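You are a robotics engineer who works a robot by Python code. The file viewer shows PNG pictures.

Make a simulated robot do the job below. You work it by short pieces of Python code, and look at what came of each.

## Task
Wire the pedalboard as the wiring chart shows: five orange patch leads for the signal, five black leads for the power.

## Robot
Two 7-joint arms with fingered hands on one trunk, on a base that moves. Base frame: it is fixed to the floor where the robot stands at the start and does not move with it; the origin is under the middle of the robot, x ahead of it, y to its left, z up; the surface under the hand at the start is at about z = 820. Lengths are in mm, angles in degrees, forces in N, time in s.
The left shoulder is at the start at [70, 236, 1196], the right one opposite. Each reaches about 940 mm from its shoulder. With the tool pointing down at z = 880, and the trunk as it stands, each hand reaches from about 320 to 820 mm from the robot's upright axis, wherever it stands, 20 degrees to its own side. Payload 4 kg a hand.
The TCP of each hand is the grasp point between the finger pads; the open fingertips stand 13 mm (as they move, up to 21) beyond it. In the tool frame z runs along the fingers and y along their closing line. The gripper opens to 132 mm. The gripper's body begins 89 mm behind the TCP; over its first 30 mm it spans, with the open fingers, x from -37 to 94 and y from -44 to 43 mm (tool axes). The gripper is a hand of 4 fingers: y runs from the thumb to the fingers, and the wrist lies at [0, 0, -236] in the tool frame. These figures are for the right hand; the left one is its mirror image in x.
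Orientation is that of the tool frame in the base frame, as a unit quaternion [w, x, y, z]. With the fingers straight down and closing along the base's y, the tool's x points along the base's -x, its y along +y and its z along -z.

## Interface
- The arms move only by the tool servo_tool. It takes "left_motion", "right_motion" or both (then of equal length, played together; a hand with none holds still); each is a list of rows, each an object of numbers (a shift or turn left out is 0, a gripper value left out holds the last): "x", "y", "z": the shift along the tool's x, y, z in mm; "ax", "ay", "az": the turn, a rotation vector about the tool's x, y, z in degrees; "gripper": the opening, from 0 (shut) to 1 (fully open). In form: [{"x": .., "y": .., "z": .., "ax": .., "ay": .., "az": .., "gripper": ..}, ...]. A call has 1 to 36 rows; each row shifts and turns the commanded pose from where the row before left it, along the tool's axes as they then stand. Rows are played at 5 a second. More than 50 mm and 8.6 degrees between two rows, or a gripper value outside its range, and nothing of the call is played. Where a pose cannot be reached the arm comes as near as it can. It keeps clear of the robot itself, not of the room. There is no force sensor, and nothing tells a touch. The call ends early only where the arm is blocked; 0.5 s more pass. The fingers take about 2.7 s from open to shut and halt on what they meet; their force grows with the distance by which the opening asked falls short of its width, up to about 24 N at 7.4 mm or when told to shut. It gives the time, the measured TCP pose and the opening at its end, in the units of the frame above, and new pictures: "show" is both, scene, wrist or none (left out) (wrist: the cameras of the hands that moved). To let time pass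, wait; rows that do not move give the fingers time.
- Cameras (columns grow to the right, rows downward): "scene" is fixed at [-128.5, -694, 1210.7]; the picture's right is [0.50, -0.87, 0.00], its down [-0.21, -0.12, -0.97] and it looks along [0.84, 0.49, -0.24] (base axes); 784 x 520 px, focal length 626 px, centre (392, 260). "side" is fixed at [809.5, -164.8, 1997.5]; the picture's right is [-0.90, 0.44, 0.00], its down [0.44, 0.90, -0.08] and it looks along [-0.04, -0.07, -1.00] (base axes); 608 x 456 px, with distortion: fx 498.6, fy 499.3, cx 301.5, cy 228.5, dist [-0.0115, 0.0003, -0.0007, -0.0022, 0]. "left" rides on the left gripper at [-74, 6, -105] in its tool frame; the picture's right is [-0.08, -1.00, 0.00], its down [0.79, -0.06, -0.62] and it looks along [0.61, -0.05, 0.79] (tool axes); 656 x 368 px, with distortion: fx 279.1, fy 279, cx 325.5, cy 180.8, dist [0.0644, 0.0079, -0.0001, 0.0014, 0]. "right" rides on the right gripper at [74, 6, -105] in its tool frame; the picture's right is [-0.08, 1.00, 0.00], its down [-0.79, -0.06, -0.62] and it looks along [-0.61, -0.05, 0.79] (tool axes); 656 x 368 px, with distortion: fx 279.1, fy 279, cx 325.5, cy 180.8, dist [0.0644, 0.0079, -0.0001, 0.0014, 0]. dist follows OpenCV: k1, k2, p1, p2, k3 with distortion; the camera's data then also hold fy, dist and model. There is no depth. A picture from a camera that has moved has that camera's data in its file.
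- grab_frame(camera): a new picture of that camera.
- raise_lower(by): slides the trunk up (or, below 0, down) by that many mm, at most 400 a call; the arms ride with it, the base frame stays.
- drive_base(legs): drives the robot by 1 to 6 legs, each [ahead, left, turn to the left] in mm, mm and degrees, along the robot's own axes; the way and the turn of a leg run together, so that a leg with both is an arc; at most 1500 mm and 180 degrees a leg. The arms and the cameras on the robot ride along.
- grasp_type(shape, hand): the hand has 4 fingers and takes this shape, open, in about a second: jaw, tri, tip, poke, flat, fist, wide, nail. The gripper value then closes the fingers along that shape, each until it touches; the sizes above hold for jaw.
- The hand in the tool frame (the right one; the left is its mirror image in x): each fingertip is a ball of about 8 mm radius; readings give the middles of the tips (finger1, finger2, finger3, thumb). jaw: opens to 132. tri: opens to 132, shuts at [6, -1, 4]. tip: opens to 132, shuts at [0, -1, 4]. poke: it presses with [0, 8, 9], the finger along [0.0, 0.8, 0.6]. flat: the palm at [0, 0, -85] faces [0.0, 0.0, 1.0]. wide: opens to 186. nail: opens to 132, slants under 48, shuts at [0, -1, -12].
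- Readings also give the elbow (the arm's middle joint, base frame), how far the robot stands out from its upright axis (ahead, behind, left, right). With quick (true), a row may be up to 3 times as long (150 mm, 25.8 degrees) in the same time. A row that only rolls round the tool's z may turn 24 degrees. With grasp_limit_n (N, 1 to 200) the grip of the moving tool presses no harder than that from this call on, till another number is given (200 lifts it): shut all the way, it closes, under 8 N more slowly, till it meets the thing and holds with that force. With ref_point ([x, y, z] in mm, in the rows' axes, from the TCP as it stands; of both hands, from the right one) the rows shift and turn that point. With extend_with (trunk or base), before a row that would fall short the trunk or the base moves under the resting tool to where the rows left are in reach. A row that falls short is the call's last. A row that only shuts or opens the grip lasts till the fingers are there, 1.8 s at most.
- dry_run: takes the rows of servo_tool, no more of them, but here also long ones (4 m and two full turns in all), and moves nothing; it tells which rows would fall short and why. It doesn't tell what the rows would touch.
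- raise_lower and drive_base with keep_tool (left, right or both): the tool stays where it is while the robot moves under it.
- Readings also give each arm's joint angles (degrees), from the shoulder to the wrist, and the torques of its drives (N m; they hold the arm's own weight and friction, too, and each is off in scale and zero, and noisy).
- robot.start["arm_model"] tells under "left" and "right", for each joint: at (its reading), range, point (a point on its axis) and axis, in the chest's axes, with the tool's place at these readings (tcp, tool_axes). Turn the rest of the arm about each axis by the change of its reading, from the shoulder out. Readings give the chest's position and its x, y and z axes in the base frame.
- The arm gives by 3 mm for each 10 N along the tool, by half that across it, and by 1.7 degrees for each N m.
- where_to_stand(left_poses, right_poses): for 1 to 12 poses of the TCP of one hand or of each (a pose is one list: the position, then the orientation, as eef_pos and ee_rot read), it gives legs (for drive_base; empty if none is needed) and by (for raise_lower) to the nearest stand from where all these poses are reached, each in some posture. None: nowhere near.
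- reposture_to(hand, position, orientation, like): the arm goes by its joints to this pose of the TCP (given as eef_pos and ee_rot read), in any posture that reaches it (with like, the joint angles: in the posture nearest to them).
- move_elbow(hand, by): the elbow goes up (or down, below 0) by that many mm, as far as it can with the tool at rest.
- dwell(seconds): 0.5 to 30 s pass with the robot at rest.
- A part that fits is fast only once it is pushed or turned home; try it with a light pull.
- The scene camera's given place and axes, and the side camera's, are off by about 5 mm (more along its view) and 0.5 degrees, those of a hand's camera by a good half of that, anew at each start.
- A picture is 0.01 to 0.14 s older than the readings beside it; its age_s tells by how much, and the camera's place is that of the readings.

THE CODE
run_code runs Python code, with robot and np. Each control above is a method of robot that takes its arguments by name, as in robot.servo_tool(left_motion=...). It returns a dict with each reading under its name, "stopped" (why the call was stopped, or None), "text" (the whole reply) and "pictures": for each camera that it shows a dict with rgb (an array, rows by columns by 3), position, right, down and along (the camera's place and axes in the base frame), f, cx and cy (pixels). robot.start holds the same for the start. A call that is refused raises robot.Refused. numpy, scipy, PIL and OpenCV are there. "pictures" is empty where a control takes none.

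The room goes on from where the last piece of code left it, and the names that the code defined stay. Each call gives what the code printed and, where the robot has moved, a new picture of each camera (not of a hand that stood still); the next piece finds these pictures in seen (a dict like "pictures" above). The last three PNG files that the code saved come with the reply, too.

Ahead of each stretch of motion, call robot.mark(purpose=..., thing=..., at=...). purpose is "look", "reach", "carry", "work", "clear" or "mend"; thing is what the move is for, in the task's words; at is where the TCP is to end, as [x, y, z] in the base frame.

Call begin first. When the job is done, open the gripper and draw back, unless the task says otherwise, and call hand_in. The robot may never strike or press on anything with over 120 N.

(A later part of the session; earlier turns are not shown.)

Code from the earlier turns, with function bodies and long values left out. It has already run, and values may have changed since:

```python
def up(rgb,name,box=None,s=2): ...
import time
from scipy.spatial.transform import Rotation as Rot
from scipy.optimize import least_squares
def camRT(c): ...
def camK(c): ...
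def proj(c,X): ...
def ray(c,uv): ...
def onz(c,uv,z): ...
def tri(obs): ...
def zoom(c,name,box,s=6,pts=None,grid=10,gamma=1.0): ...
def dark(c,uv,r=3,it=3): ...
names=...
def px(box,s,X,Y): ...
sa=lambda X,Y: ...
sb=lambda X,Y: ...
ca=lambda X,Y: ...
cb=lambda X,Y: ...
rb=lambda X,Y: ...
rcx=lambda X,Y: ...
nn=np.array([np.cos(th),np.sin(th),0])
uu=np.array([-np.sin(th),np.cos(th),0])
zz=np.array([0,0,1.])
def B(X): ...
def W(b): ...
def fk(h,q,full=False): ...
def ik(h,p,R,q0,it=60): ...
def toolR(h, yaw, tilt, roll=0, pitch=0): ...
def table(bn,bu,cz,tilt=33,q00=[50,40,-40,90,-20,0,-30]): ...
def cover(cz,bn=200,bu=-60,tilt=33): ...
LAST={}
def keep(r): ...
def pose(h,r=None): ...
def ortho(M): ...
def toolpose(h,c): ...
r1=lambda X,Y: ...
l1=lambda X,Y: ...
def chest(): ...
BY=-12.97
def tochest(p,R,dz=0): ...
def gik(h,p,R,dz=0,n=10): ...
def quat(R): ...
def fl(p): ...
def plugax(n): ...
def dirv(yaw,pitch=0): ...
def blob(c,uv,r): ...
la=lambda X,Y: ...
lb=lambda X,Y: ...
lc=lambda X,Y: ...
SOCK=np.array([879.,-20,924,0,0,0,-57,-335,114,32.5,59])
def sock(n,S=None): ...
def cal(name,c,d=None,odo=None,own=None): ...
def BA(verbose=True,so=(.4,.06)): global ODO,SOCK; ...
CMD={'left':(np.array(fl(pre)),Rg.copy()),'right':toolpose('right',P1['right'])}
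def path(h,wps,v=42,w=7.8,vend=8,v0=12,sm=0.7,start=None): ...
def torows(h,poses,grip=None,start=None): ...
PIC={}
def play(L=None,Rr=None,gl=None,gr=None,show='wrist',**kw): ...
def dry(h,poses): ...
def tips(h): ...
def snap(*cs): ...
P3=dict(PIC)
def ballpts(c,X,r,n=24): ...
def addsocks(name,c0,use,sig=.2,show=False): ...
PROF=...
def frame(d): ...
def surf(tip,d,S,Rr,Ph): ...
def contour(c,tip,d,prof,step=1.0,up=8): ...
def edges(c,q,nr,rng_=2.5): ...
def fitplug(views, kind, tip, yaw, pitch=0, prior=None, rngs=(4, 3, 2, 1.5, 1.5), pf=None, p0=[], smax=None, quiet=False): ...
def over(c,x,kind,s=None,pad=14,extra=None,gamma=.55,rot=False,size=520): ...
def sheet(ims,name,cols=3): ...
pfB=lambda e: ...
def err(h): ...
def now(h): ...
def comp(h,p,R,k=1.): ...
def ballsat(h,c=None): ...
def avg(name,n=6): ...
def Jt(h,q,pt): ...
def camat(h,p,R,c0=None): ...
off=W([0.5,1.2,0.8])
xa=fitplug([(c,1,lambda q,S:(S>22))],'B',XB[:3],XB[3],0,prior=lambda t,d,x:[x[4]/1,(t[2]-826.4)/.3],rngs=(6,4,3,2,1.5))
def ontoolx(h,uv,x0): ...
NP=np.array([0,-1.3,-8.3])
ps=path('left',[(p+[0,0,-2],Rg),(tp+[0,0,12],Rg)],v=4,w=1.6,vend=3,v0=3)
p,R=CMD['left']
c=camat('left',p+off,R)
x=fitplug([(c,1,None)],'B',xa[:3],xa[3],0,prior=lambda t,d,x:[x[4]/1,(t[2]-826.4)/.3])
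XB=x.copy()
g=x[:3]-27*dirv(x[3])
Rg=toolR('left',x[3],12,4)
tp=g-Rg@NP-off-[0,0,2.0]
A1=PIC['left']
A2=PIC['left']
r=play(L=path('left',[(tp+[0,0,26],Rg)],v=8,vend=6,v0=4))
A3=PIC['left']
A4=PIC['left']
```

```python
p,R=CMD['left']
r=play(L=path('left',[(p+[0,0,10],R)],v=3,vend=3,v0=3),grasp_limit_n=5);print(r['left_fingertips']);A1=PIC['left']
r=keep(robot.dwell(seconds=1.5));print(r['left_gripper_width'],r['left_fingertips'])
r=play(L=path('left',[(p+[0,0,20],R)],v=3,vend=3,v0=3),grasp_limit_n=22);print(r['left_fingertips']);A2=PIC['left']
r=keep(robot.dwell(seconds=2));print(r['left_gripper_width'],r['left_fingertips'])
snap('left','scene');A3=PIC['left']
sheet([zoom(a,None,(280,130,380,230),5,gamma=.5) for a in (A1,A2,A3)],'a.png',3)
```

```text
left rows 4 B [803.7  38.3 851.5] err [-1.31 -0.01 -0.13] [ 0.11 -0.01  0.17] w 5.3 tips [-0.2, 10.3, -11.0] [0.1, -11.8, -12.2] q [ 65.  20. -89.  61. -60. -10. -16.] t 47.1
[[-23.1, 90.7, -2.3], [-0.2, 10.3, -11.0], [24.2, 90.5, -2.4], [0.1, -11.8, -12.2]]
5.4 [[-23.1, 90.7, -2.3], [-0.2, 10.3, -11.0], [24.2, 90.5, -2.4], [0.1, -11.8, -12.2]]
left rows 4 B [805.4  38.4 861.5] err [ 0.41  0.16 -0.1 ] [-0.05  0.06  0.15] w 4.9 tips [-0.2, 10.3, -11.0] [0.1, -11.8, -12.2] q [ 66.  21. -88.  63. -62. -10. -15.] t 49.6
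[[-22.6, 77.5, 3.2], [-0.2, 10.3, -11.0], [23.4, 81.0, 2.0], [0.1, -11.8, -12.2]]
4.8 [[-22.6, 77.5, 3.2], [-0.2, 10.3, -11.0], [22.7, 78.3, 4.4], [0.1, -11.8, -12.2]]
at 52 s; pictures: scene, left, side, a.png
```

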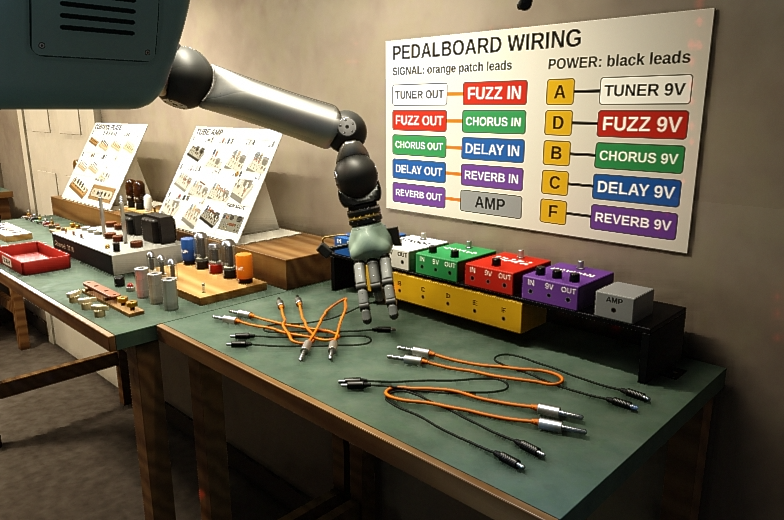

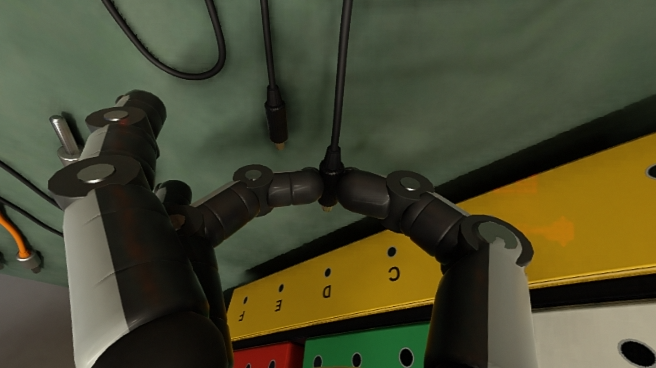

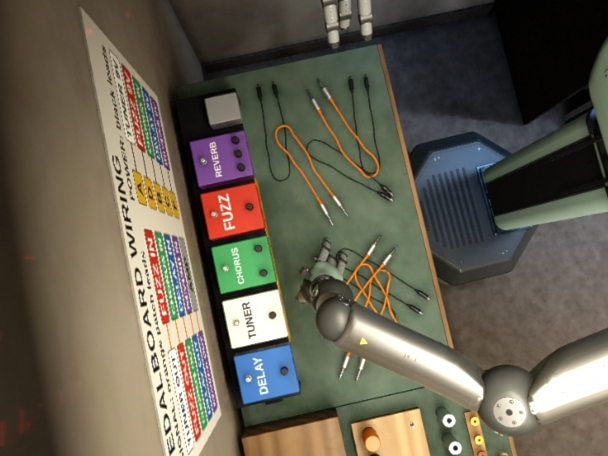

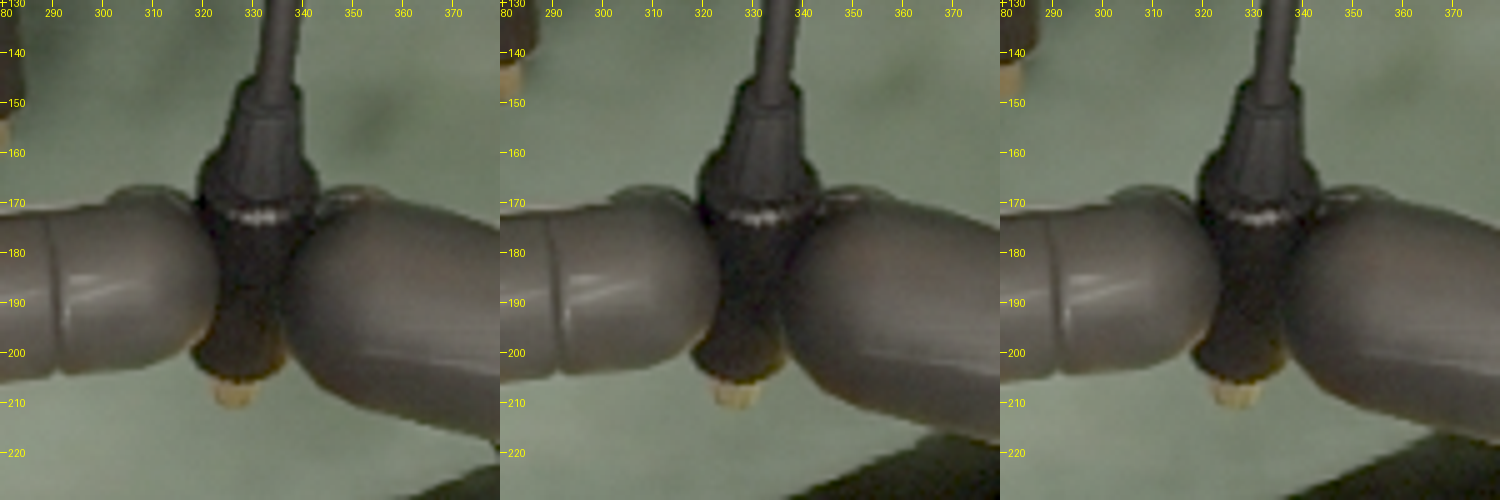

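```python
OFF={'left':W([0.2,0.4,0.3]),'right':np.zeros(3)}
def fingermask(h,c,p,R,grow=1.6):
    T=tips(h);caps=[]
    for i,rr,sg in [(1,8,1),(3,9,-1)]:
        b=T[i].copy();b[0]=0;b[2]=-12.3
        for k in np.linspace(0,1,5): caps.append((b+k*np.array([0,sg*20,-7.5]),rr+1.5*k))
        caps.append((b+[0,-sg*2.5,5.5],4.5))
    cs=[(proj(c,p+R@X)[0],rr*c['f']/np.linalg.norm(p+R@X-c['position'])+grow) for X,rr in caps]
    return lambda q,S:np.all([np.linalg.norm(q-u,axis=1)>rr for u,rr in cs],0)
ZAX={'B':-4.6,'O':-5.5}
HELD={}
def inhand(h,kind,init=None,pr=None,extra=[],zsd=.4,rngs=(3,2,1.5,1.5),quiet=False):
    p,R=pr or (CMD[h][0]+OFF[h],CMD[h][1]);c=camat(h,p,R);t0,d0=init or HELD[h][:2]
    d=R@d0;fx=1 if h=='left' else -1
    def prior(t,d,x):
        tt=R.T@(t-p);dd=R.T@d;X=tt-dd*tt[0]/dd[0];return [(X[2]-ZAX[kind])/zsd,(X[1]+1.0)/1.5]
    x=fitplug([(c,1,fingermask(h,c,p,R))]+extra,kind,p+R@t0,np.degrees(np.arctan2(d[1],d[0])),np.degrees(np.arcsin(d[2])),prior=prior,rngs=rngs,quiet=quiet)
    tt=R.T@(x[:3]-p);dd=R.T@dirv(x[3],x[4]);HELD[h]=(tt,dd,kind);X=tt-dd*tt[0]/dd[0]
    if not quiet: print(' in hand: tip',tt.round(1),'s %.1f'%(tt[0]/dd[0]),'axis',X[1:].round(1),'tilt %.1f skew %.1f'%(np.degrees(np.arctan2(dd[2],abs(dd[0]))),np.degrees(np.arcsin(dd[1]))))
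    return x,c
x,c=inhand('left','B',(np.array([26.4,-1.3,0.5]),np.array([np.cos(.16),0,np.sin(.16)])),rngs=(4,3,2,1.5,1.5))
cc=cal('scene',PIC['scene'])
sheet([over(c,x,'B',size=700),over(cc,x,'B',size=700)],'a.png')
```

```text
fit tip [821.6  20.8 867.3] yaw -50.0 pitch 2.1 [] sd [0.3 0.4 0.4 0.4 0.9] [(65, 0.34)]
 in hand: tip [24.9 -1.  -0.3] s 25.3 axis [-0.8 -4.7] tilt 9.9 skew -0.6
at 52 s; pictures: a.png
```

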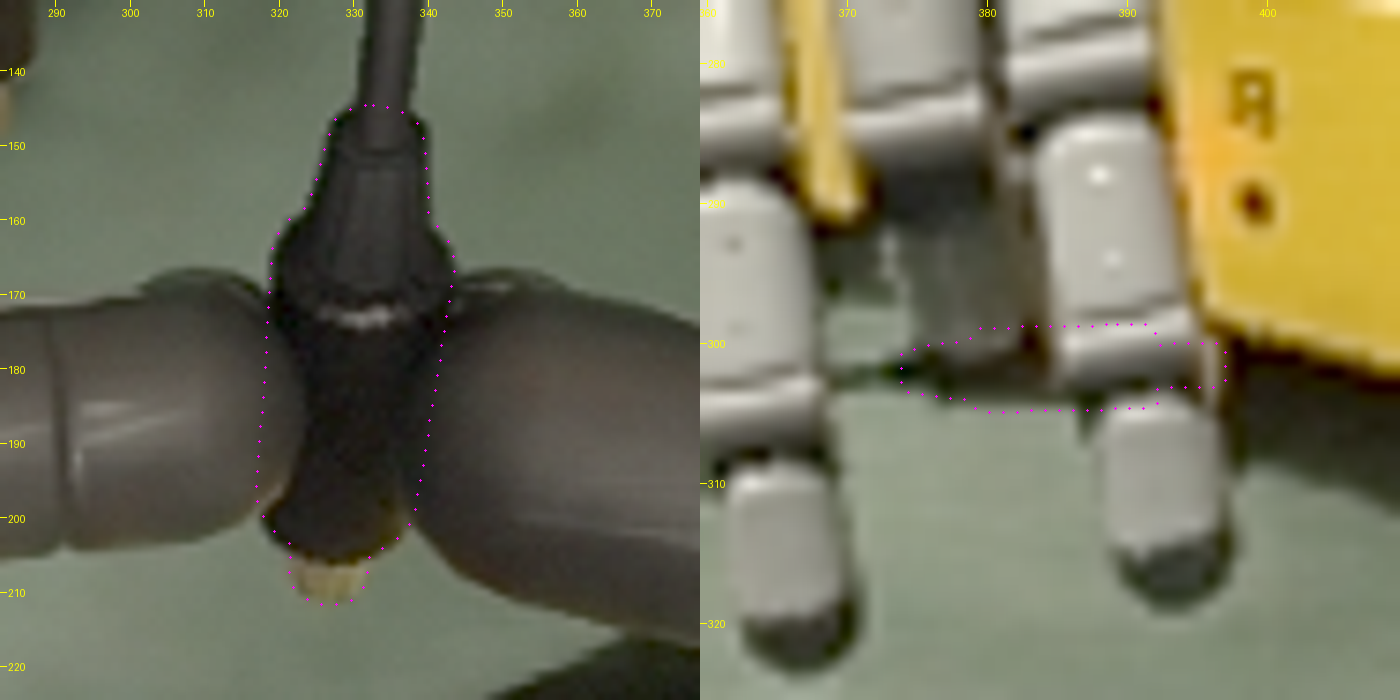

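```python
def NRM(): return dirv(BY+SOCK[3])
def plugpose(h,name,gap,dyaw=0,roll=0,pitch=0,side=0,dz=0):
    tt,dd,kind=HELD[h];yaw=BY+SOCK[3]+dyaw
    R=toolR(h,yaw,np.degrees(np.arctan2(dd[2],abs(dd[0]))),roll,pitch);d=R@dd;D=dirv(yaw,pitch)
    R=Rot.from_rotvec(np.cross(d,D)).as_matrix()@R
    tip=sock(name)-gap*NRM()+side*np.cross(zz,NRM())+[0,0,dz]
    return tip-R@tt-OFF[h],R
def seesocks(h,use,c0=None,minr=2.5):
    c0=c0 or PIC[h];p,R=CMD[h][0]+OFF[h],CMD[h][1];c=camat(h,p,R,c0);ob=[]
    for n in use:
        X=sock(n);u=proj(c,X)[0];rr=max(np.linalg.norm(proj(c,X+5.2*v)[0]-u) for v in (uu,zz))
        b=blob(c0,u,max(rr,minr))
        if b is not None: ob.append((n,b,(b-u).round(1)))
    return ob
def regpose(h,ob,sp=1.0,sr=.15):
    p,R=CMD[h][0]+OFF[h],CMD[h][1];X=np.array([sock(o[0]) for o in ob]);U=np.array([o[1] for o in ob])
    def mk(x): return p+x[:3],Rot.from_rotvec(np.radians(x[3:])).as_matrix()@R
    def f(x):
        e=((proj(camat(h,*mk(x)),X)-U)/.25).ravel();return np.r_[e/(1+(e/2.5)**2)**.35,x[:3]/sp,x[3:]/sr]
    s=least_squares(f,np.zeros(6));e=proj(camat(h,*mk(s.x)),X)-U
    print(' reg d',B(s.x[:3]).round(2),B(s.x[3:]).round(2),'res',[(o[0],float(np.linalg.norm(k).round(1))) for o,k in zip(ob,e)])
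    return mk(s.x)
def rel(x,name):
    d=x[:3]-sock(name);n=NRM();return np.array([-d@n,d@np.cross(zz,n),d[2]])
robot.mark(purpose='carry',thing='black power lead to supply socket C',at=fl(plugpose('left','C',14,-10,3)[0]))
tp,Rg=plugpose('left','C',14,-10,3)
ps=path('left',[(tp-12*NRM(),Rg),(tp,Rg)],v=20,w=6,vend=4,v0=8)
dry('left',ps)
r=play(L=ps,grasp_limit_n=6);print(r['left_fingertips'])
snap('left','scene','side')
c=camat('left',CMD['left'][0]+OFF['left'],CMD['left'][1])
zoom(PIC['left'],'a.png',(130,100,560,368),3.6,proj(c,[sock(n) for n in names]),gamma=.6,grid=20)
```

```text
dry 9 every row is in reach
left fingertips at the last pose, as now bent (base frame): [[777.0, -235.0, 857.0], [823.0, -180.0, 871.0], [818.0, -253.0, 864.0], [832.0, -160.0, 871.0]]
left rows 9 B [847.5  17.5 861. ] err [ 1.02 -0.73  1.74] [-0.21  0.09  0.08] w 4.5 tips [-0.2, 10.3, -11.0] [0.1, -11.8, -12.2] q [ 64.  11. -81.  49. -64. -22.  17.] t 54.3
[[-23.6, 91.1, -3.0], [-0.2, 10.3, -11.0], [22.8, 90.1, -2.5], [0.1, -11.8, -12.2]]
at 54 s; pictures: scene, left, side, a.png
```

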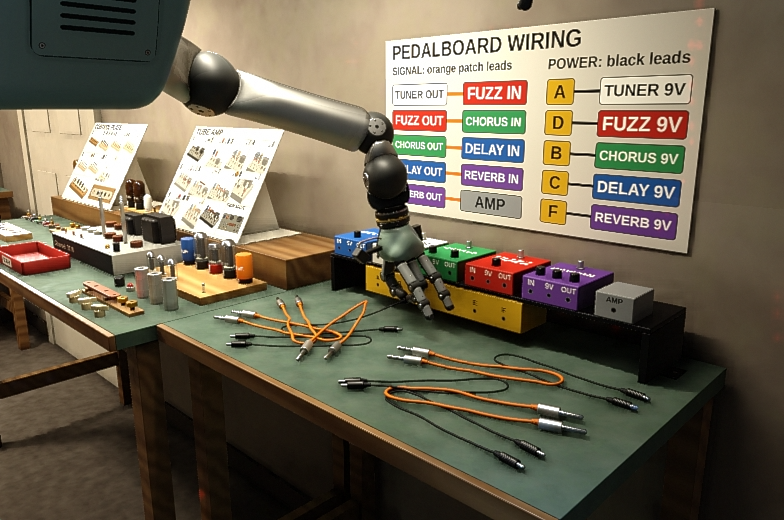

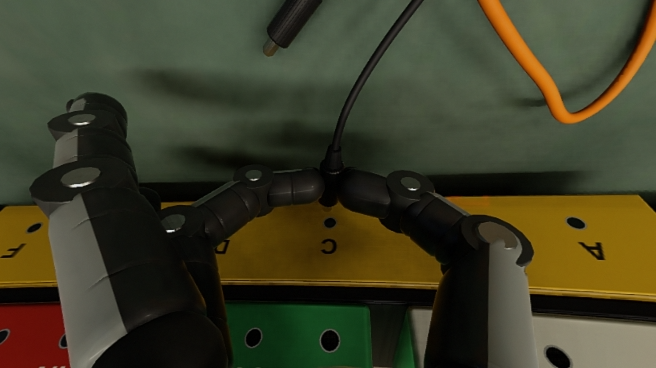

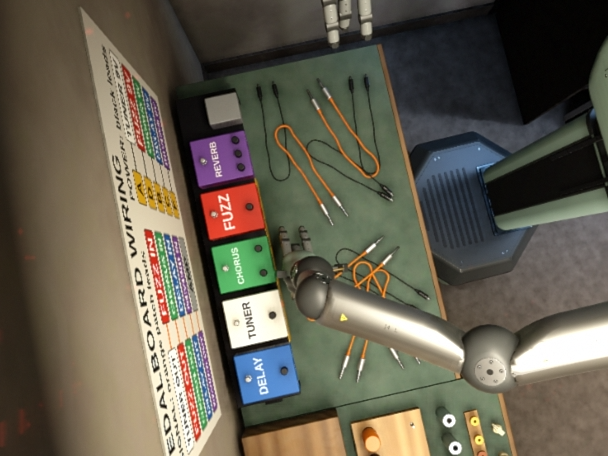

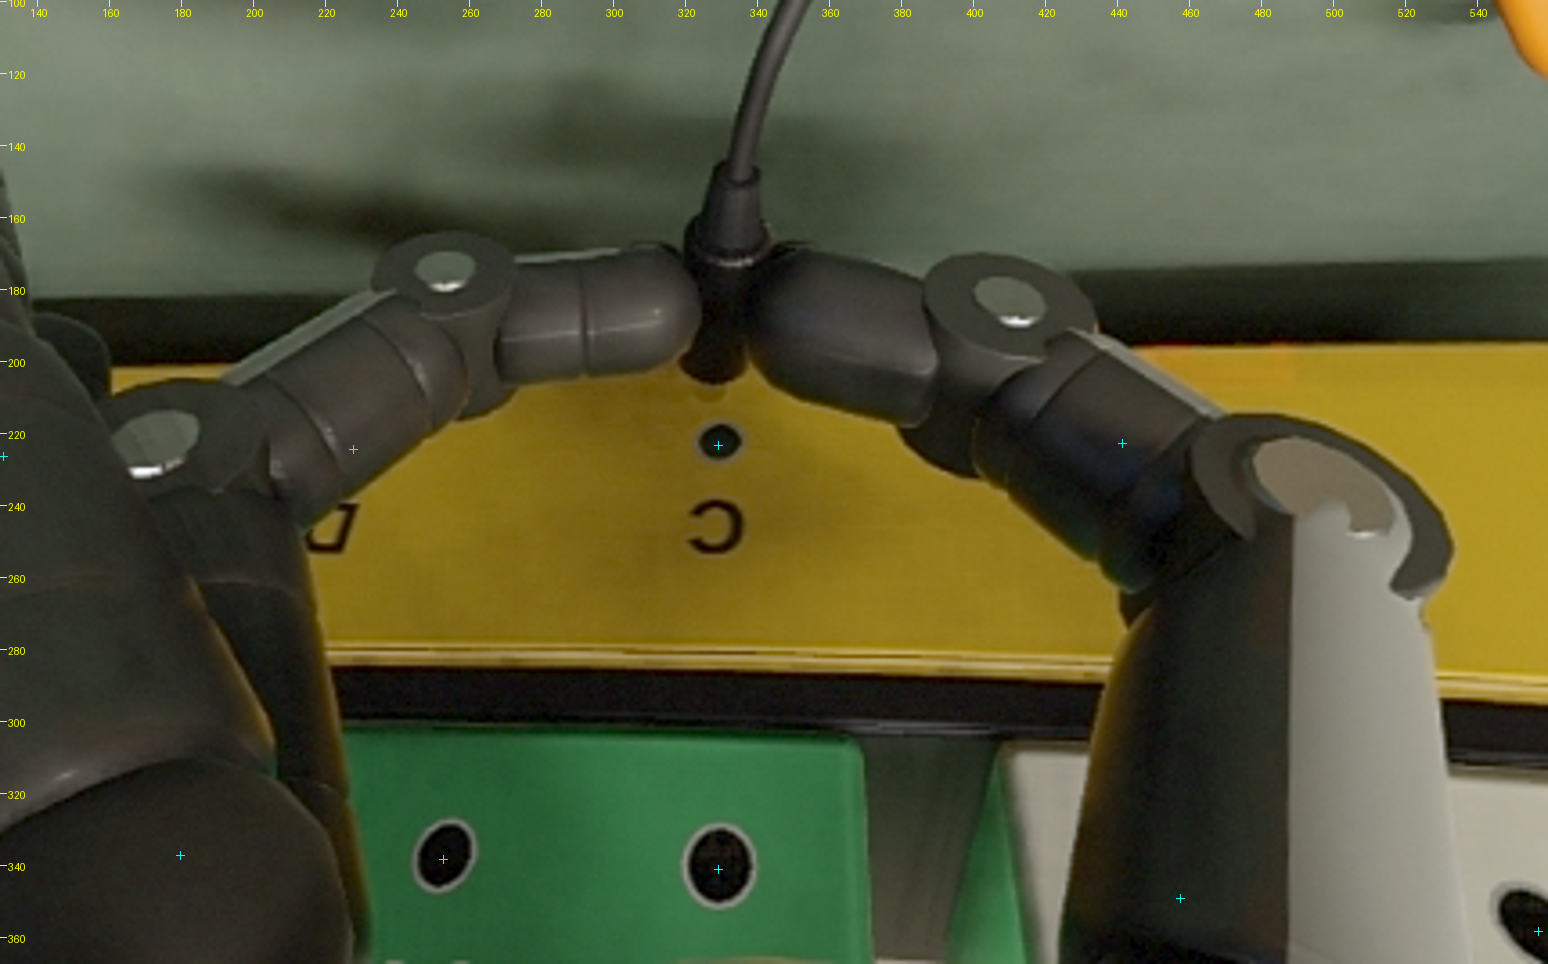

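```python
ob=seesocks('left',['C','A','F','CHORUS_IN','CHORUS_9V']);print([(o[0],o[2].tolist()) for o in ob])
pr=regpose('left',ob)
x,c=inhand('left','B',pr=pr);print('gap,side,up',rel(x,'C').round(2))
cc=cal('scene',PIC['scene'])
sheet([over(c,x,'B',size=700,extra=proj(c,sock('C'))),over(cc,x,'B',size=700,extra=proj(cc,sock('C')))],'a.png')
print(LAST['left_joint torques'])
```

```text
[('C', [0.3, -0.8]), ('A', [0.5, -0.6]), ('F', [0.6, -1.2]), ('CHORUS_IN', [0.2, -0.9]), ('CHORUS_9V', [0.1, -1.0])]
 reg d [ 0.28 -0.2   0.27] [-0.09 -0.03  0.02] res [('C', 0.1), ('A', 0.1), ('F', 0.1), ('CHORUS_IN', 0.1), ('CHORUS_9V', 0.1)]
fit tip [871.3  14.6 864.2] yaw -11.1 pitch -0.3 [] sd [0.4 0.3 0.4 0.4 0.9] [(63, 0.24)]
 in hand: tip [25.1 -0.9 -0.1] s 25.5 axis [-0.8 -4.6] tilt 10.2 skew -0.2
gap,side,up [13.54 -0.36  0.1 ]
[23.59, -1.24, 8.4, 4.17, 0.53, -0.49, -0.16]
at 54 s; pictures: a.png
```

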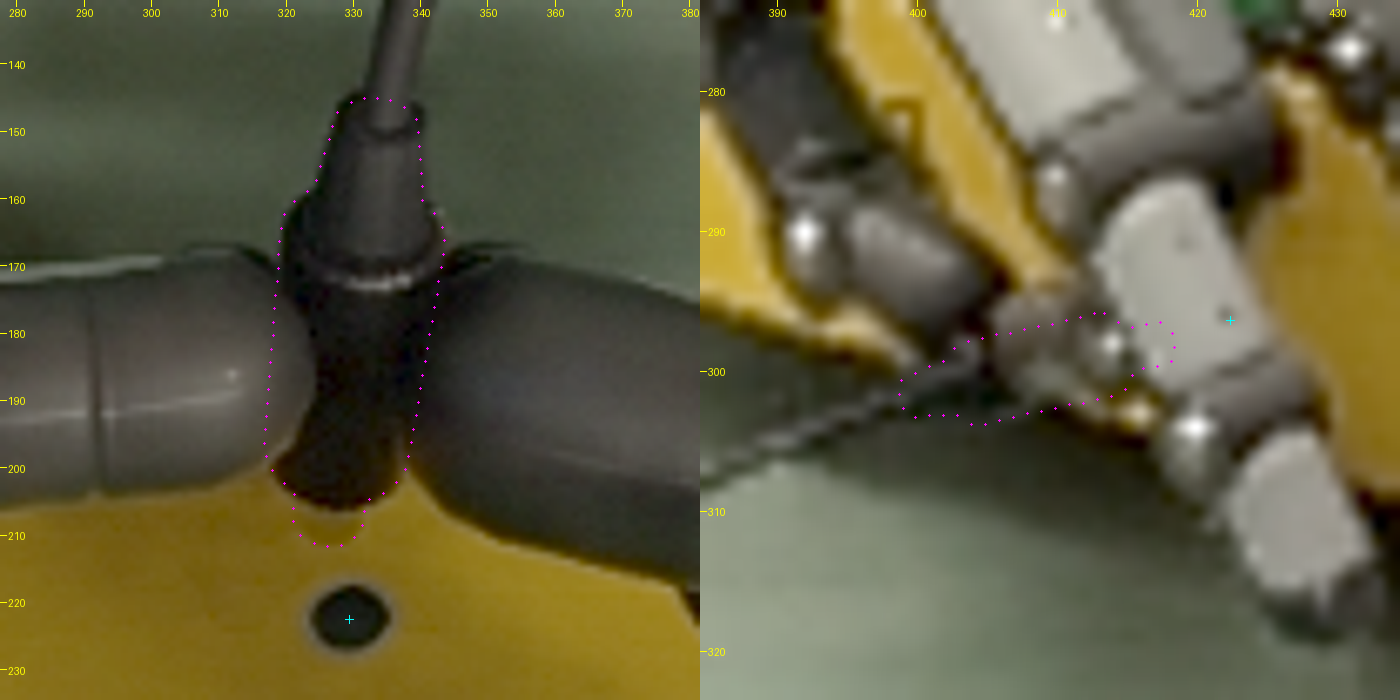

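```python
def U_(): return np.cross(zz,NRM())
def line(h,d,steps):
    p,R=CMD[h];s=np.cumsum(steps)/np.sum(steps);return [(p+d*k,R) for k in s]
robot.mark(purpose='work',thing='black power lead into supply socket C',at=fl(CMD['left'][0]+23*NRM()))
e=rel(x,'C');p,R=CMD['left']
p1=p+(e[0]-4)*NRM()-e[1]*U_()-(e[2]+.3)*zz
ps=[(p+(p1-p)*.5,R),(p1,R),(p1+3*NRM(),R),(p1+6*NRM(),R),(p1+9*NRM()-.4*U_(),R)]
r=play(L=ps);print(r['left_joint torques'])
snap('left','scene')
ob=seesocks('left',['A','F','CHORUS_IN','CHORUS_9V']);print([(o[0],o[2].tolist()) for o in ob])
pr=regpose('left',ob,sp=2,sr=.3)
x,c=inhand('left','B',pr=pr);print('gap,side,up',rel(x,'C').round(2))
sheet([over(c,x,'B',size=760,extra=proj(c,sock('C'))),zoom(PIC['left'],None,(280,140,380,240),7.6,gamma=.6)],'a.png')
```

```text
left rows 5 B [865.9  18.9 859. ] err [0.89 1.03 0.13] [-0.08  0.14  0.07] w 0.1 tips [0.4, 5.6, -11.3] [-0.4, -6.8, -11.6] q [ 65.   7. -81.  40. -62. -19.  13.] t 56.4
[24.81, -2.45, 7.44, 3.82, 0.38, -0.41, -0.11]
[('A', [-4.5, 0.5]), ('CHORUS_IN', [-4.3, 1.1]), ('CHORUS_9V', [-9.0, -1.7])]
 reg d [ 1.52  2.41 -0.81] [-0.08  0.09  0.27] res [('A', 0.0), ('CHORUS_IN', 3.4), ('CHORUS_9V', 2.5)]
fit tip [879.6  16.5 870.3] yaw -22.4 pitch 27.3 [] sd [ 6.5  2.8  6.1  9.5 30.1] [(12, 0.19)]
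 in hand: tip [15.3  2.3 -9.4] s 16.3 axis [-0.9 -4.6] tilt -17.4 skew 11.5
gap,side,up [5.32 1.6  6.21]
at 56 s; pictures: scene, left, side, a.png
```

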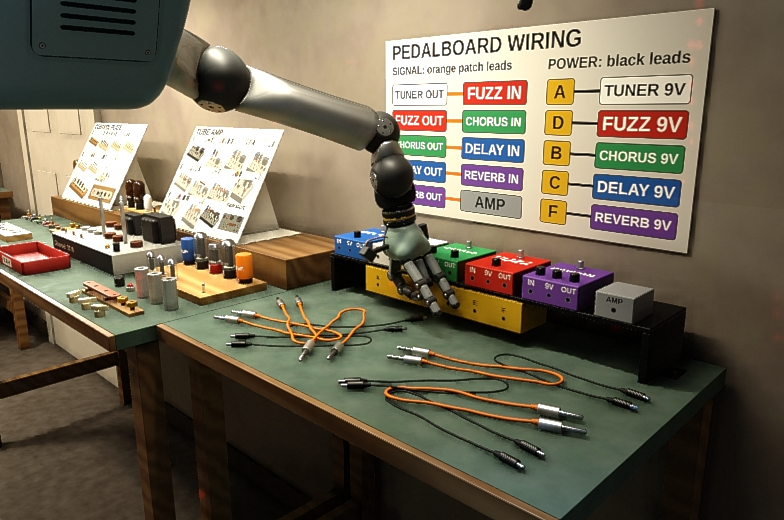

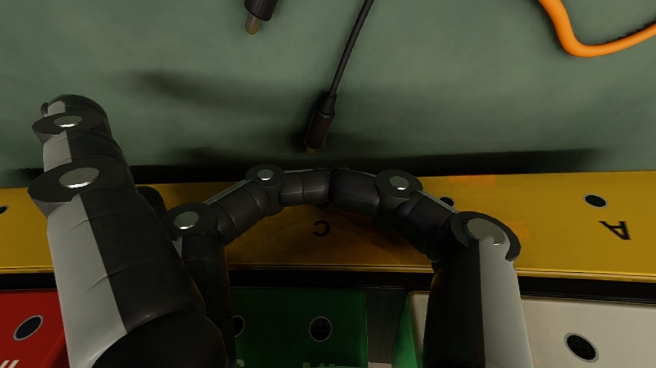

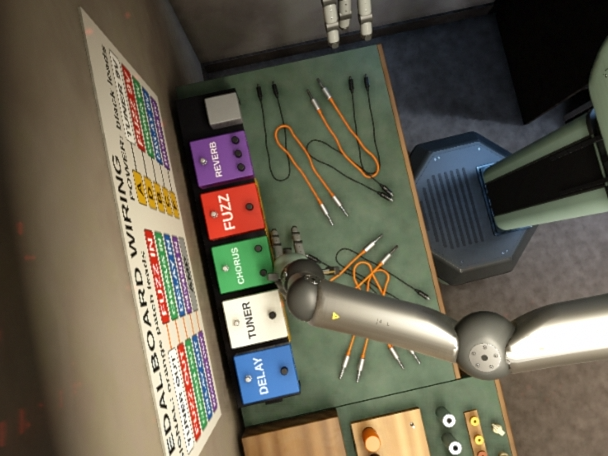

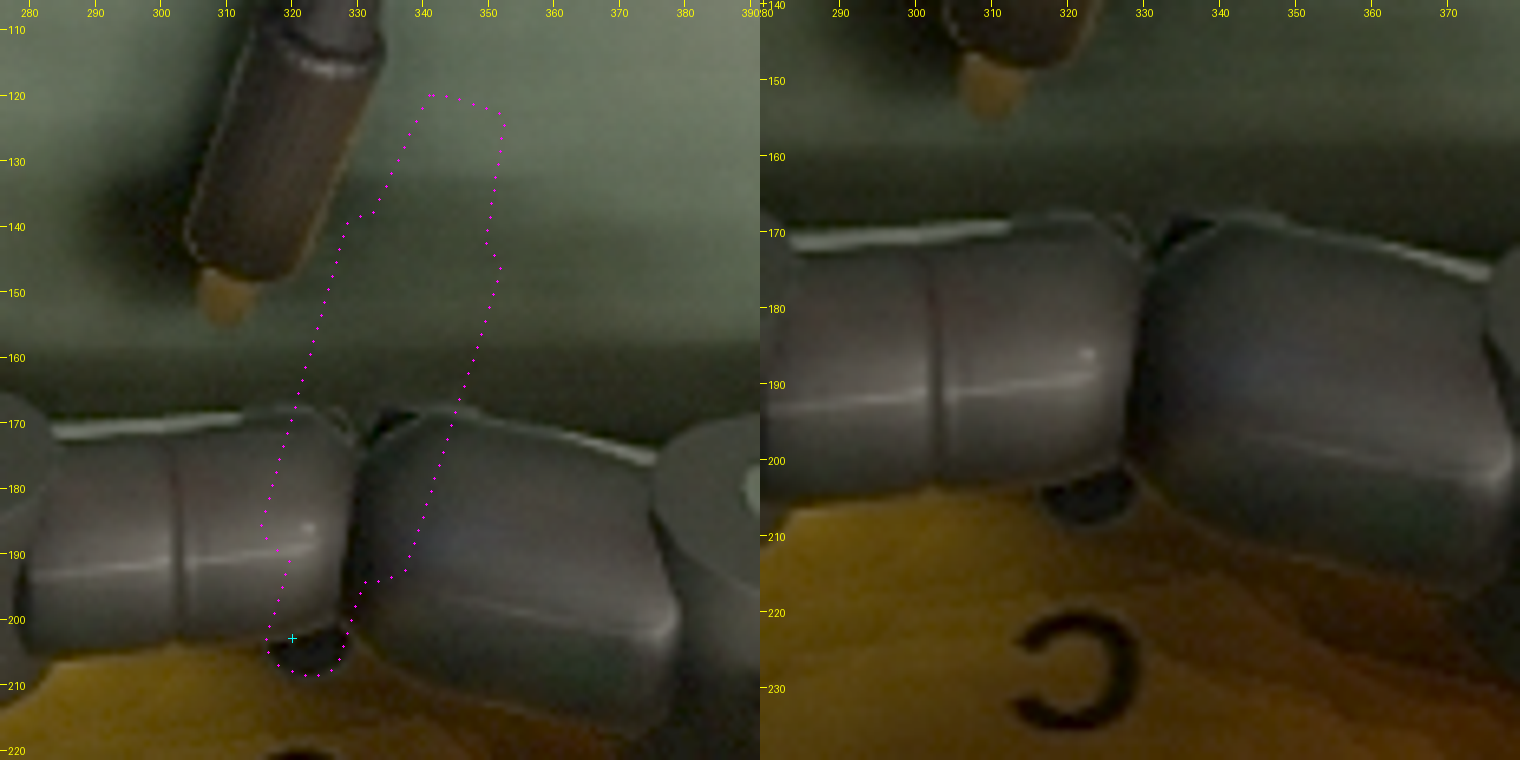

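```python
ob=seesocks('left',['A','CHORUS_IN']);pr=(CMD['left'][0]+OFF['left'],CMD['left'][1]);c=camat('left',*pr)
def guess(c,uvt,uvr,z):
    a,b=onz(c,[uvt,uvr],z);d=a-b;return a,np.degrees(np.arctan2(d[1],d[0]))
ZP={'B':826.4,'O':827.9}
def ontable(views,kind,t,yaw,zs=.3,ps=1.,rngs=(5,3,2,1.5,1.5)):
    return fitplug(views,kind,t,yaw,0,prior=lambda t,d,x:[x[4]/ps,((t-20*d)[2]-ZP[kind])/zs],rngs=rngs)
x=ontable([(c,1,None)],'B',*guess(c,(310,153),(331,96),826.4))
sheet([over(c,x,'B',size=600)],'a.png');XB=x.copy()
```

```text
fit tip [883.2   1.7 826.5] yaw -26.2 pitch 0.2 [] sd [0.4 0.4 0.4 0.6 1. ] [(85, 0.25)]
at 56 s; pictures: a.png
```

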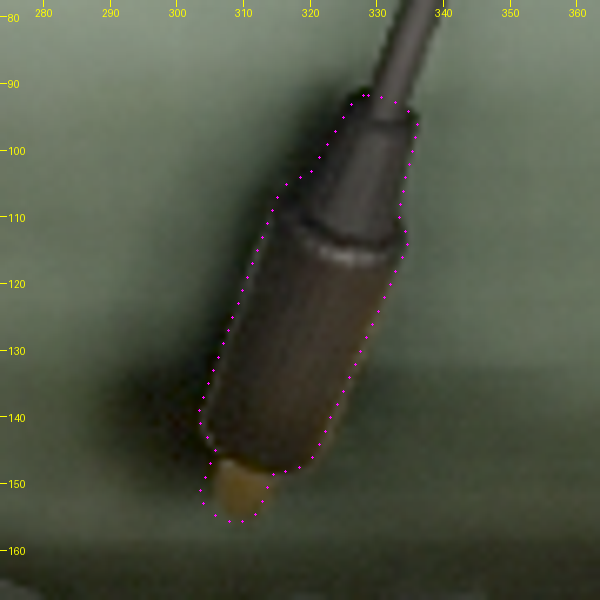

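```python
NP=np.array([0,-1.1,-6.8])
def grasppose(h,x,s,tilt=12,roll=4,skew=0):
    Rg=toolR(h,x[3]+skew,tilt,roll);g=x[:3]-s*dirv(x[3],x[4]);return g-Rg@NP-OFF[h],Rg
def camnow(h): return camat(h,CMD[h][0]+OFF[h],CMD[h][1])
xb=np.r_[W([794,2.5,826.4]),-48.5+BY,0]
tp,Rg=grasppose('left',xb,28,14,4.5)
robot.mark(purpose='mend',thing='black power lead, other plug',at=fl(tp))
p,R=CMD['left']
ps=path('left',[(p-35*NRM()+[0,0,5],R),(tp+[0,0,32],Rg),(tp+[0,0,12],Rg)],v=25,w=6,vend=4,v0=8)
r=play(L=ps,gl=19,grasp_limit_n=200);print(r['left_joint torques'])
snap('left','scene');c=camnow('left')
x=ontable([(c,1,fingermask('left',c,CMD['left'][0]+OFF['left'],CMD['left'][1]))],'B',xb[:3],xb[3])
sheet([over(c,x,'B',pad=30,size=700),over(cal('scene',PIC['scene']),x,'B',size=700)],'a.png')
```

```text
left rows 11 B [776.   22.1 832.1] err [0.88 1.33 0.52] [0.15 0.22 0.23] w 17.9 tips [0.1, 17.2, -11.1] [-0.3, -19.6, -12.5] q [ 61.  23. -88.  68. -56. -14. -11.] t 59.6
[22.15, -0.85, 9.53, 3.62, 0.34, -0.35, -0.1]
fit tip [792.4   7.2 826.3] yaw -45.5 pitch -0.2 [] sd [0.6 0.7 0.4 0.9 1. ] [(42, 0.41)]
at 60 s; pictures: scene, left, side, a.png
```

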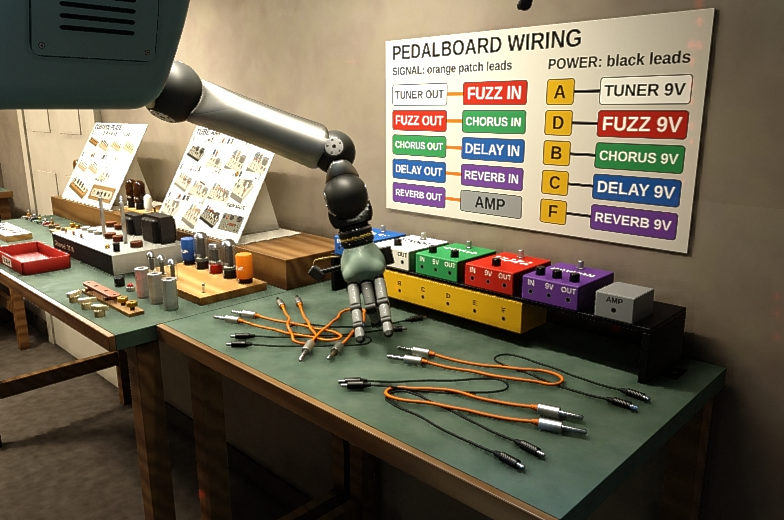

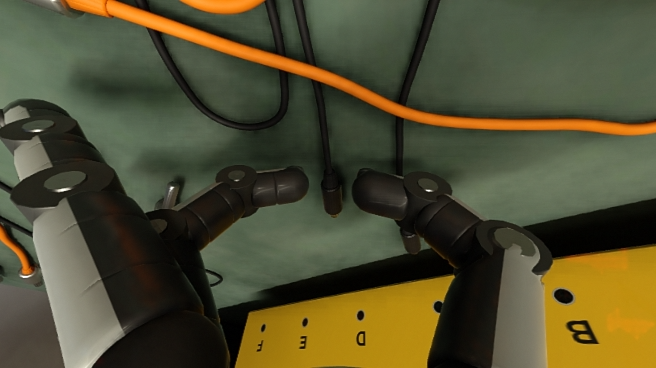

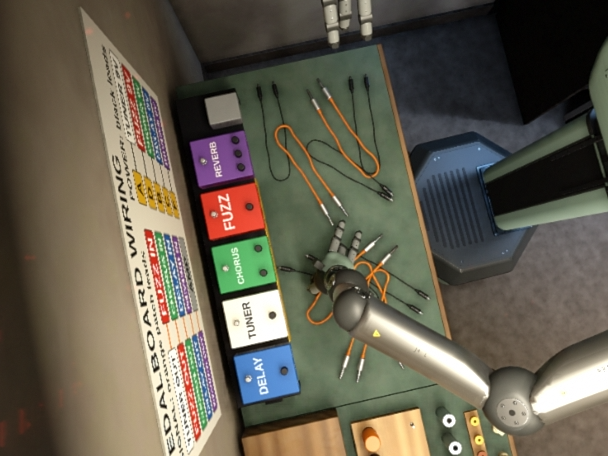

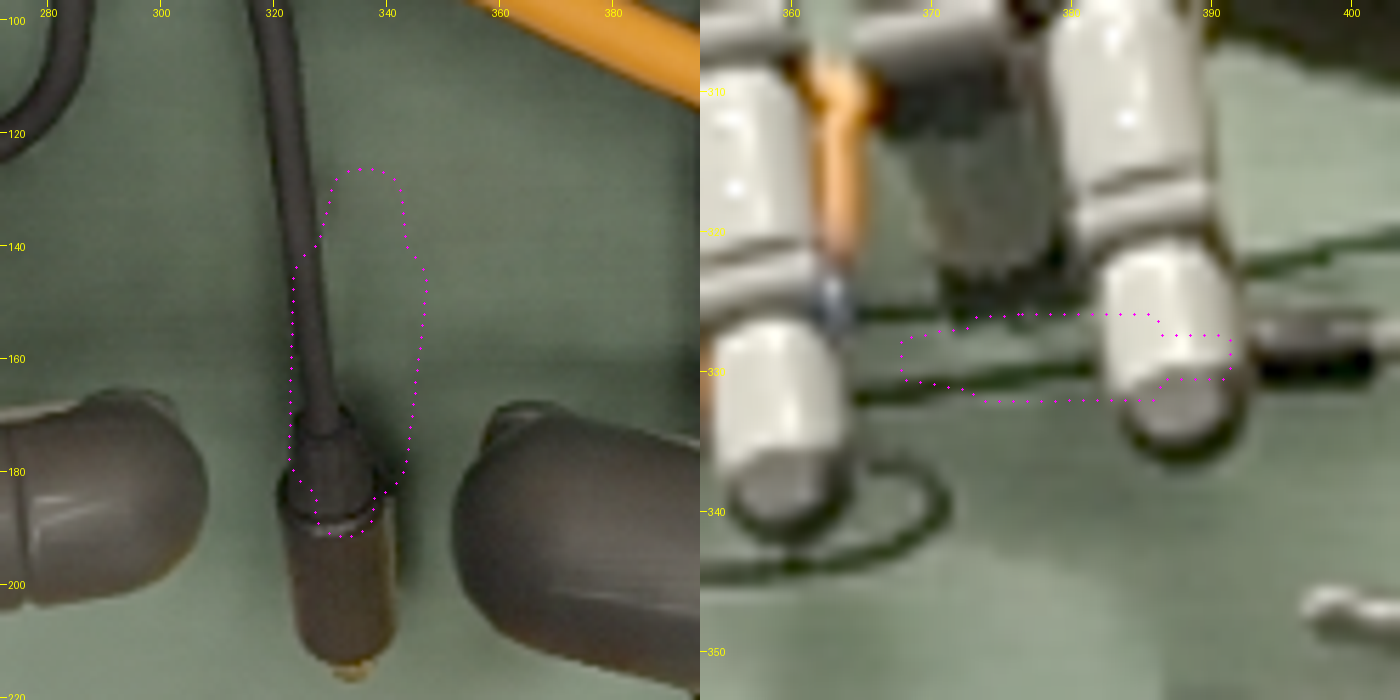

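```python
x=ontable([(c,1,fingermask('left',c,CMD['left'][0]+OFF['left'],CMD['left'][1]))],'B',*guess(c,(334,213.5),(328.5,174),826.4))
im0=over(c,x,'B',pad=30,size=500)
def pick(h,x,kind,s,tilt=14,roll=4.5,skew=0,press=2.5,lift=26,lim=5):
    tp,Rg=grasppose(h,x,s,tilt,roll,skew);tp=tp-[0,0,press+(ZP[kind]-826.4)];p,R=CMD[h]
    hz=np.linalg.norm((tp-p)[:2]);wp=[(np.r_[tp[:2],min(p[2],tp[2]+12)],Rg)] if hz>3 else []
    K={'left':'L','right':'Rr'}[h];G={'left':'gl','right':'gr'}[h]
    r=play(**{K:path(h,wp+[(tp,Rg)],v=6,w=3,vend=2,v0=4)});print(r[h+'_joint torques']);A1=PIC[h]
    r=play(**{K:[(tp,Rg)],G:0},grasp_limit_n=lim);A2=PIC[h]
    return tp,Rg,A1,A2
robot.mark(purpose='reach',thing='black power lead, other plug',at=fl(grasppose('left',x,28)[0]))
tp,Rg,A1,A2=pick('left',x,'B',28,14,4.5)
robot.mark(purpose='carry',thing='black power lead to DELAY 9V',at=fl(sock('DELAY_9V')-40*nn))
r=play(L=path('left',[(tp+[0,0,26],Rg)],v=8,vend=6,v0=4));snap('left','scene');A3=PIC['left']
def start_hold(h,kind,s,tilt):
    fx=1 if h=='left' else -1;d=np.array([fx*np.cos(np.radians(tilt)),0,np.sin(np.radians(tilt))]);HELD[h]=(np.array([0,-1,ZAX[kind]])+s*d,d,kind)
start_hold('left','B',27,13)
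x,c=inhand('left','B',rngs=(4,3,2,1.5,1.5))
sheet([im0]+[zoom(a,None,(280,130,380,230),5,gamma=.5) for a in (A1,A2,A3)]+[over(c,x,'B',size=500),over(cal('scene',PIC['scene']),x,'B',size=500)],'a.png',3)
```

```text
fit tip [812.8 -10.6 826.3] yaw -39.5 pitch -0.3 [] sd [0.4 0.5 0.4 0.5 0.8] [(83, 0.25)]
left rows 7 B [794.7   5.9 818.7] err [3.45 1.37 1.48] [ 0.13  0.05 -0.08] w 18.6 tips [0.1, 17.2, -11.1] [0.3, -19.0, -13.2] q [ 60.  18. -87.  62. -55. -16.  -6.] t 61.3
[20.1, -1.77, 7.63, 3.55, 0.34, -0.26, -0.16]
left rows 1 B [794.7   5.6 818.4] err [3.43 1.09 1.19] [ 0.11  0.06 -0.12] w 5.7 tips [-0.1, 8.9, -10.1] [0.4, -14.6, -12.9] q [ 60.  18. -87.  62. -54. -16.  -6.] t 62.7
left rows 4 B [792.6   5.2 843.4] err [1.31 0.66 0.2 ] [ 0.14  0.18 -0.05] w 5.0 tips [-0.1, 8.9, -10.1] [0.4, -14.6, -12.9] q [ 61.  20. -86.  66. -58. -17.  -3.] t 64.0
fit tip [815.   -9.5 846.4] yaw -37.3 pitch -2.8 [] sd [0.4 0.5 0.4 0.5 0.7] [(39, 0.21)]
 in hand: tip [27.3 -3.6  3.5] s 28.5 axis [-2.4 -4.6] tilt 16.6 skew -2.4
at 64 s; pictures: scene, left, side, a.png
```

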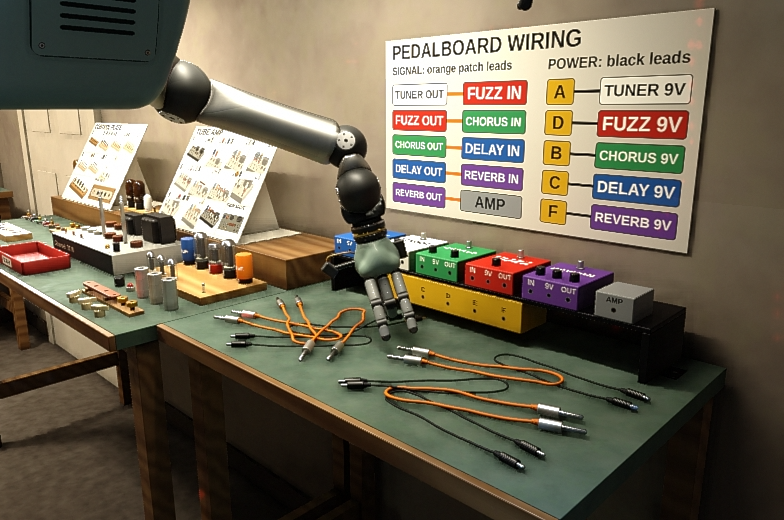

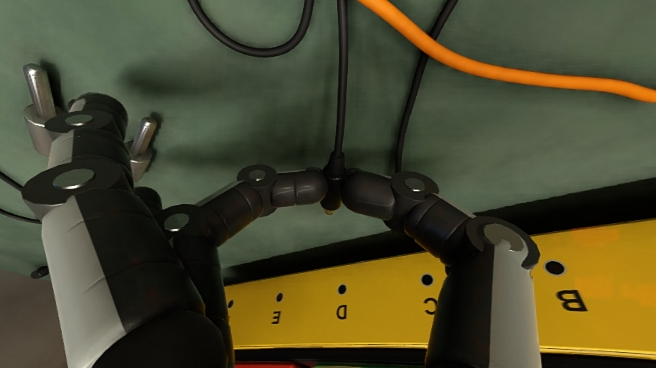

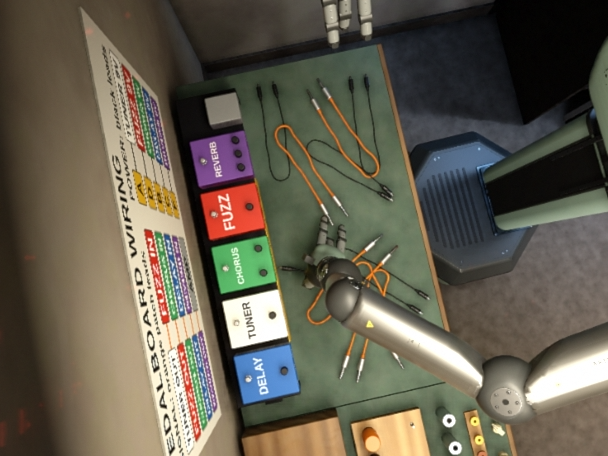

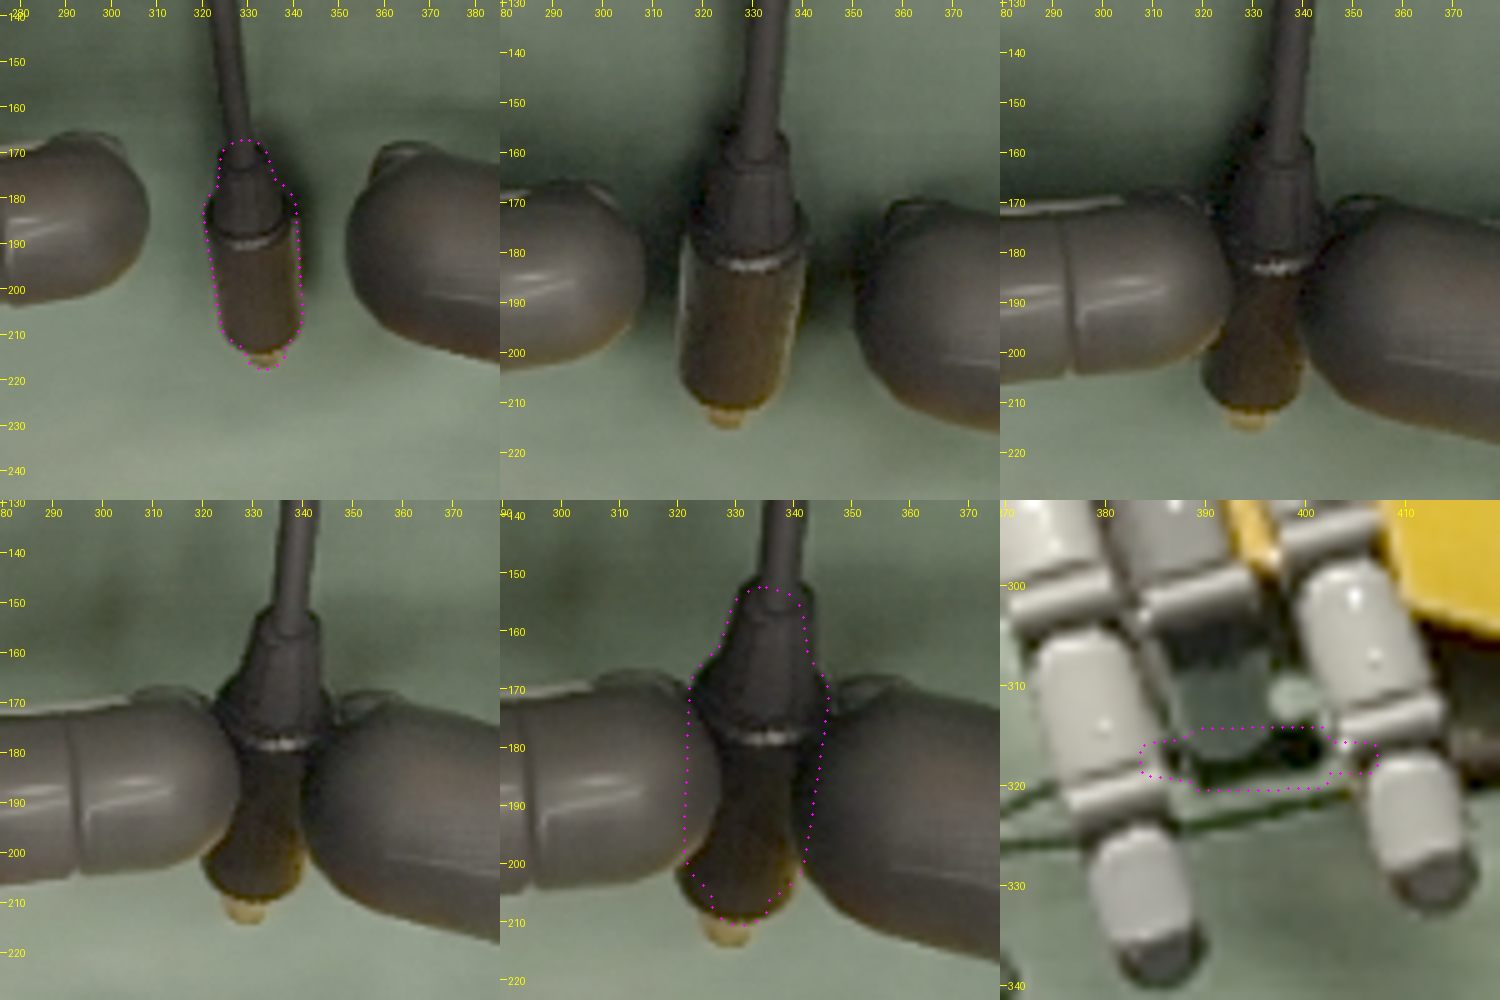

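```python
def score(c,x,kind,mk=None):
    q,nr,K,Ph=contour(c,x[:3],dirv(x[3],x[4]),PROF[kind]);pr=np.array(PROF[kind]);S=np.interp(K,np.arange(len(pr)),pr[:,0])
    ok=S<pr[-1,0]-1.5
    if mk: ok&=mk(q,S)
    off,s=edges(c,q,nr,1.5);return float((np.clip(s,0,18)*np.exp(-(off/.8)**2))[ok].sum())
def pyaw(d): return np.degrees(np.arctan2(d[1],d[0])),np.degrees(np.arcsin(d[2]))
def inhand2(h,kind,pr=None,ds=(-4,-2,0,2,4),dt=(-8,-4,0,4,8),dk=(-3,0,3),**kw):
    p,R=pr or (CMD[h][0]+OFF[h],CMD[h][1]);c=camat(h,p,R);mk=fingermask(h,c,p,R);t0,d0,_=HELD[h];s0=t0[0]/d0[0];X0=t0-d0*s0;X0[2]=ZAX[kind];cand=[]
    for a in dt:
        for k in dk:
            d=Rot.from_rotvec(np.radians([0,a,k])).apply(d0)
            for s in ds:
                t=X0+(s0+s)*d;cand.append((score(c,np.r_[p+R@t,pyaw(R@d)],kind,mk),t,d))
    cand.sort(key=lambda a:-a[0]);best=None
    for sc_,t,d in cand[:4]:
        x,c=inhand(h,kind,(t,d),pr=(p,R),rngs=(2,1.5),quiet=True,**kw);s=score(c,x,kind,mk)
        if best is None or s>best[0]: best=(s,HELD[h])
    return inhand(h,kind,best[1][:2],pr=(p,R),rngs=(1.5,1.5),**kw)
t=time.time();x,c=inhand2('left','B');print(time.time()-t)
ob=seesocks('left',['B','D','E']);print([(o[0],o[2].tolist()) for o in ob])
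cc=cal('scene',avg('scene',4))
sheet([over(c,x,'B',size=760),over(cc,x,'B',size=760,pad=6)],'a.png')
```

```text
fit tip [814.4 -10.3 849.3] yaw -39.0 pitch 3.0 [] sd [0.4 0.4 0.4 0.4 0.7] [(65, 0.32)]
 in hand: tip [28.  -2.4  0.8] s 28.5 axis [-2.3 -4.7] tilt 11.0 skew -0.3
0.8212082386016846
[('B', [0.3, 0.2]), ('D', [-0.8, 0.8]), ('E', [-0.9, 1.0])]
at 64 s; pictures: a.png
```

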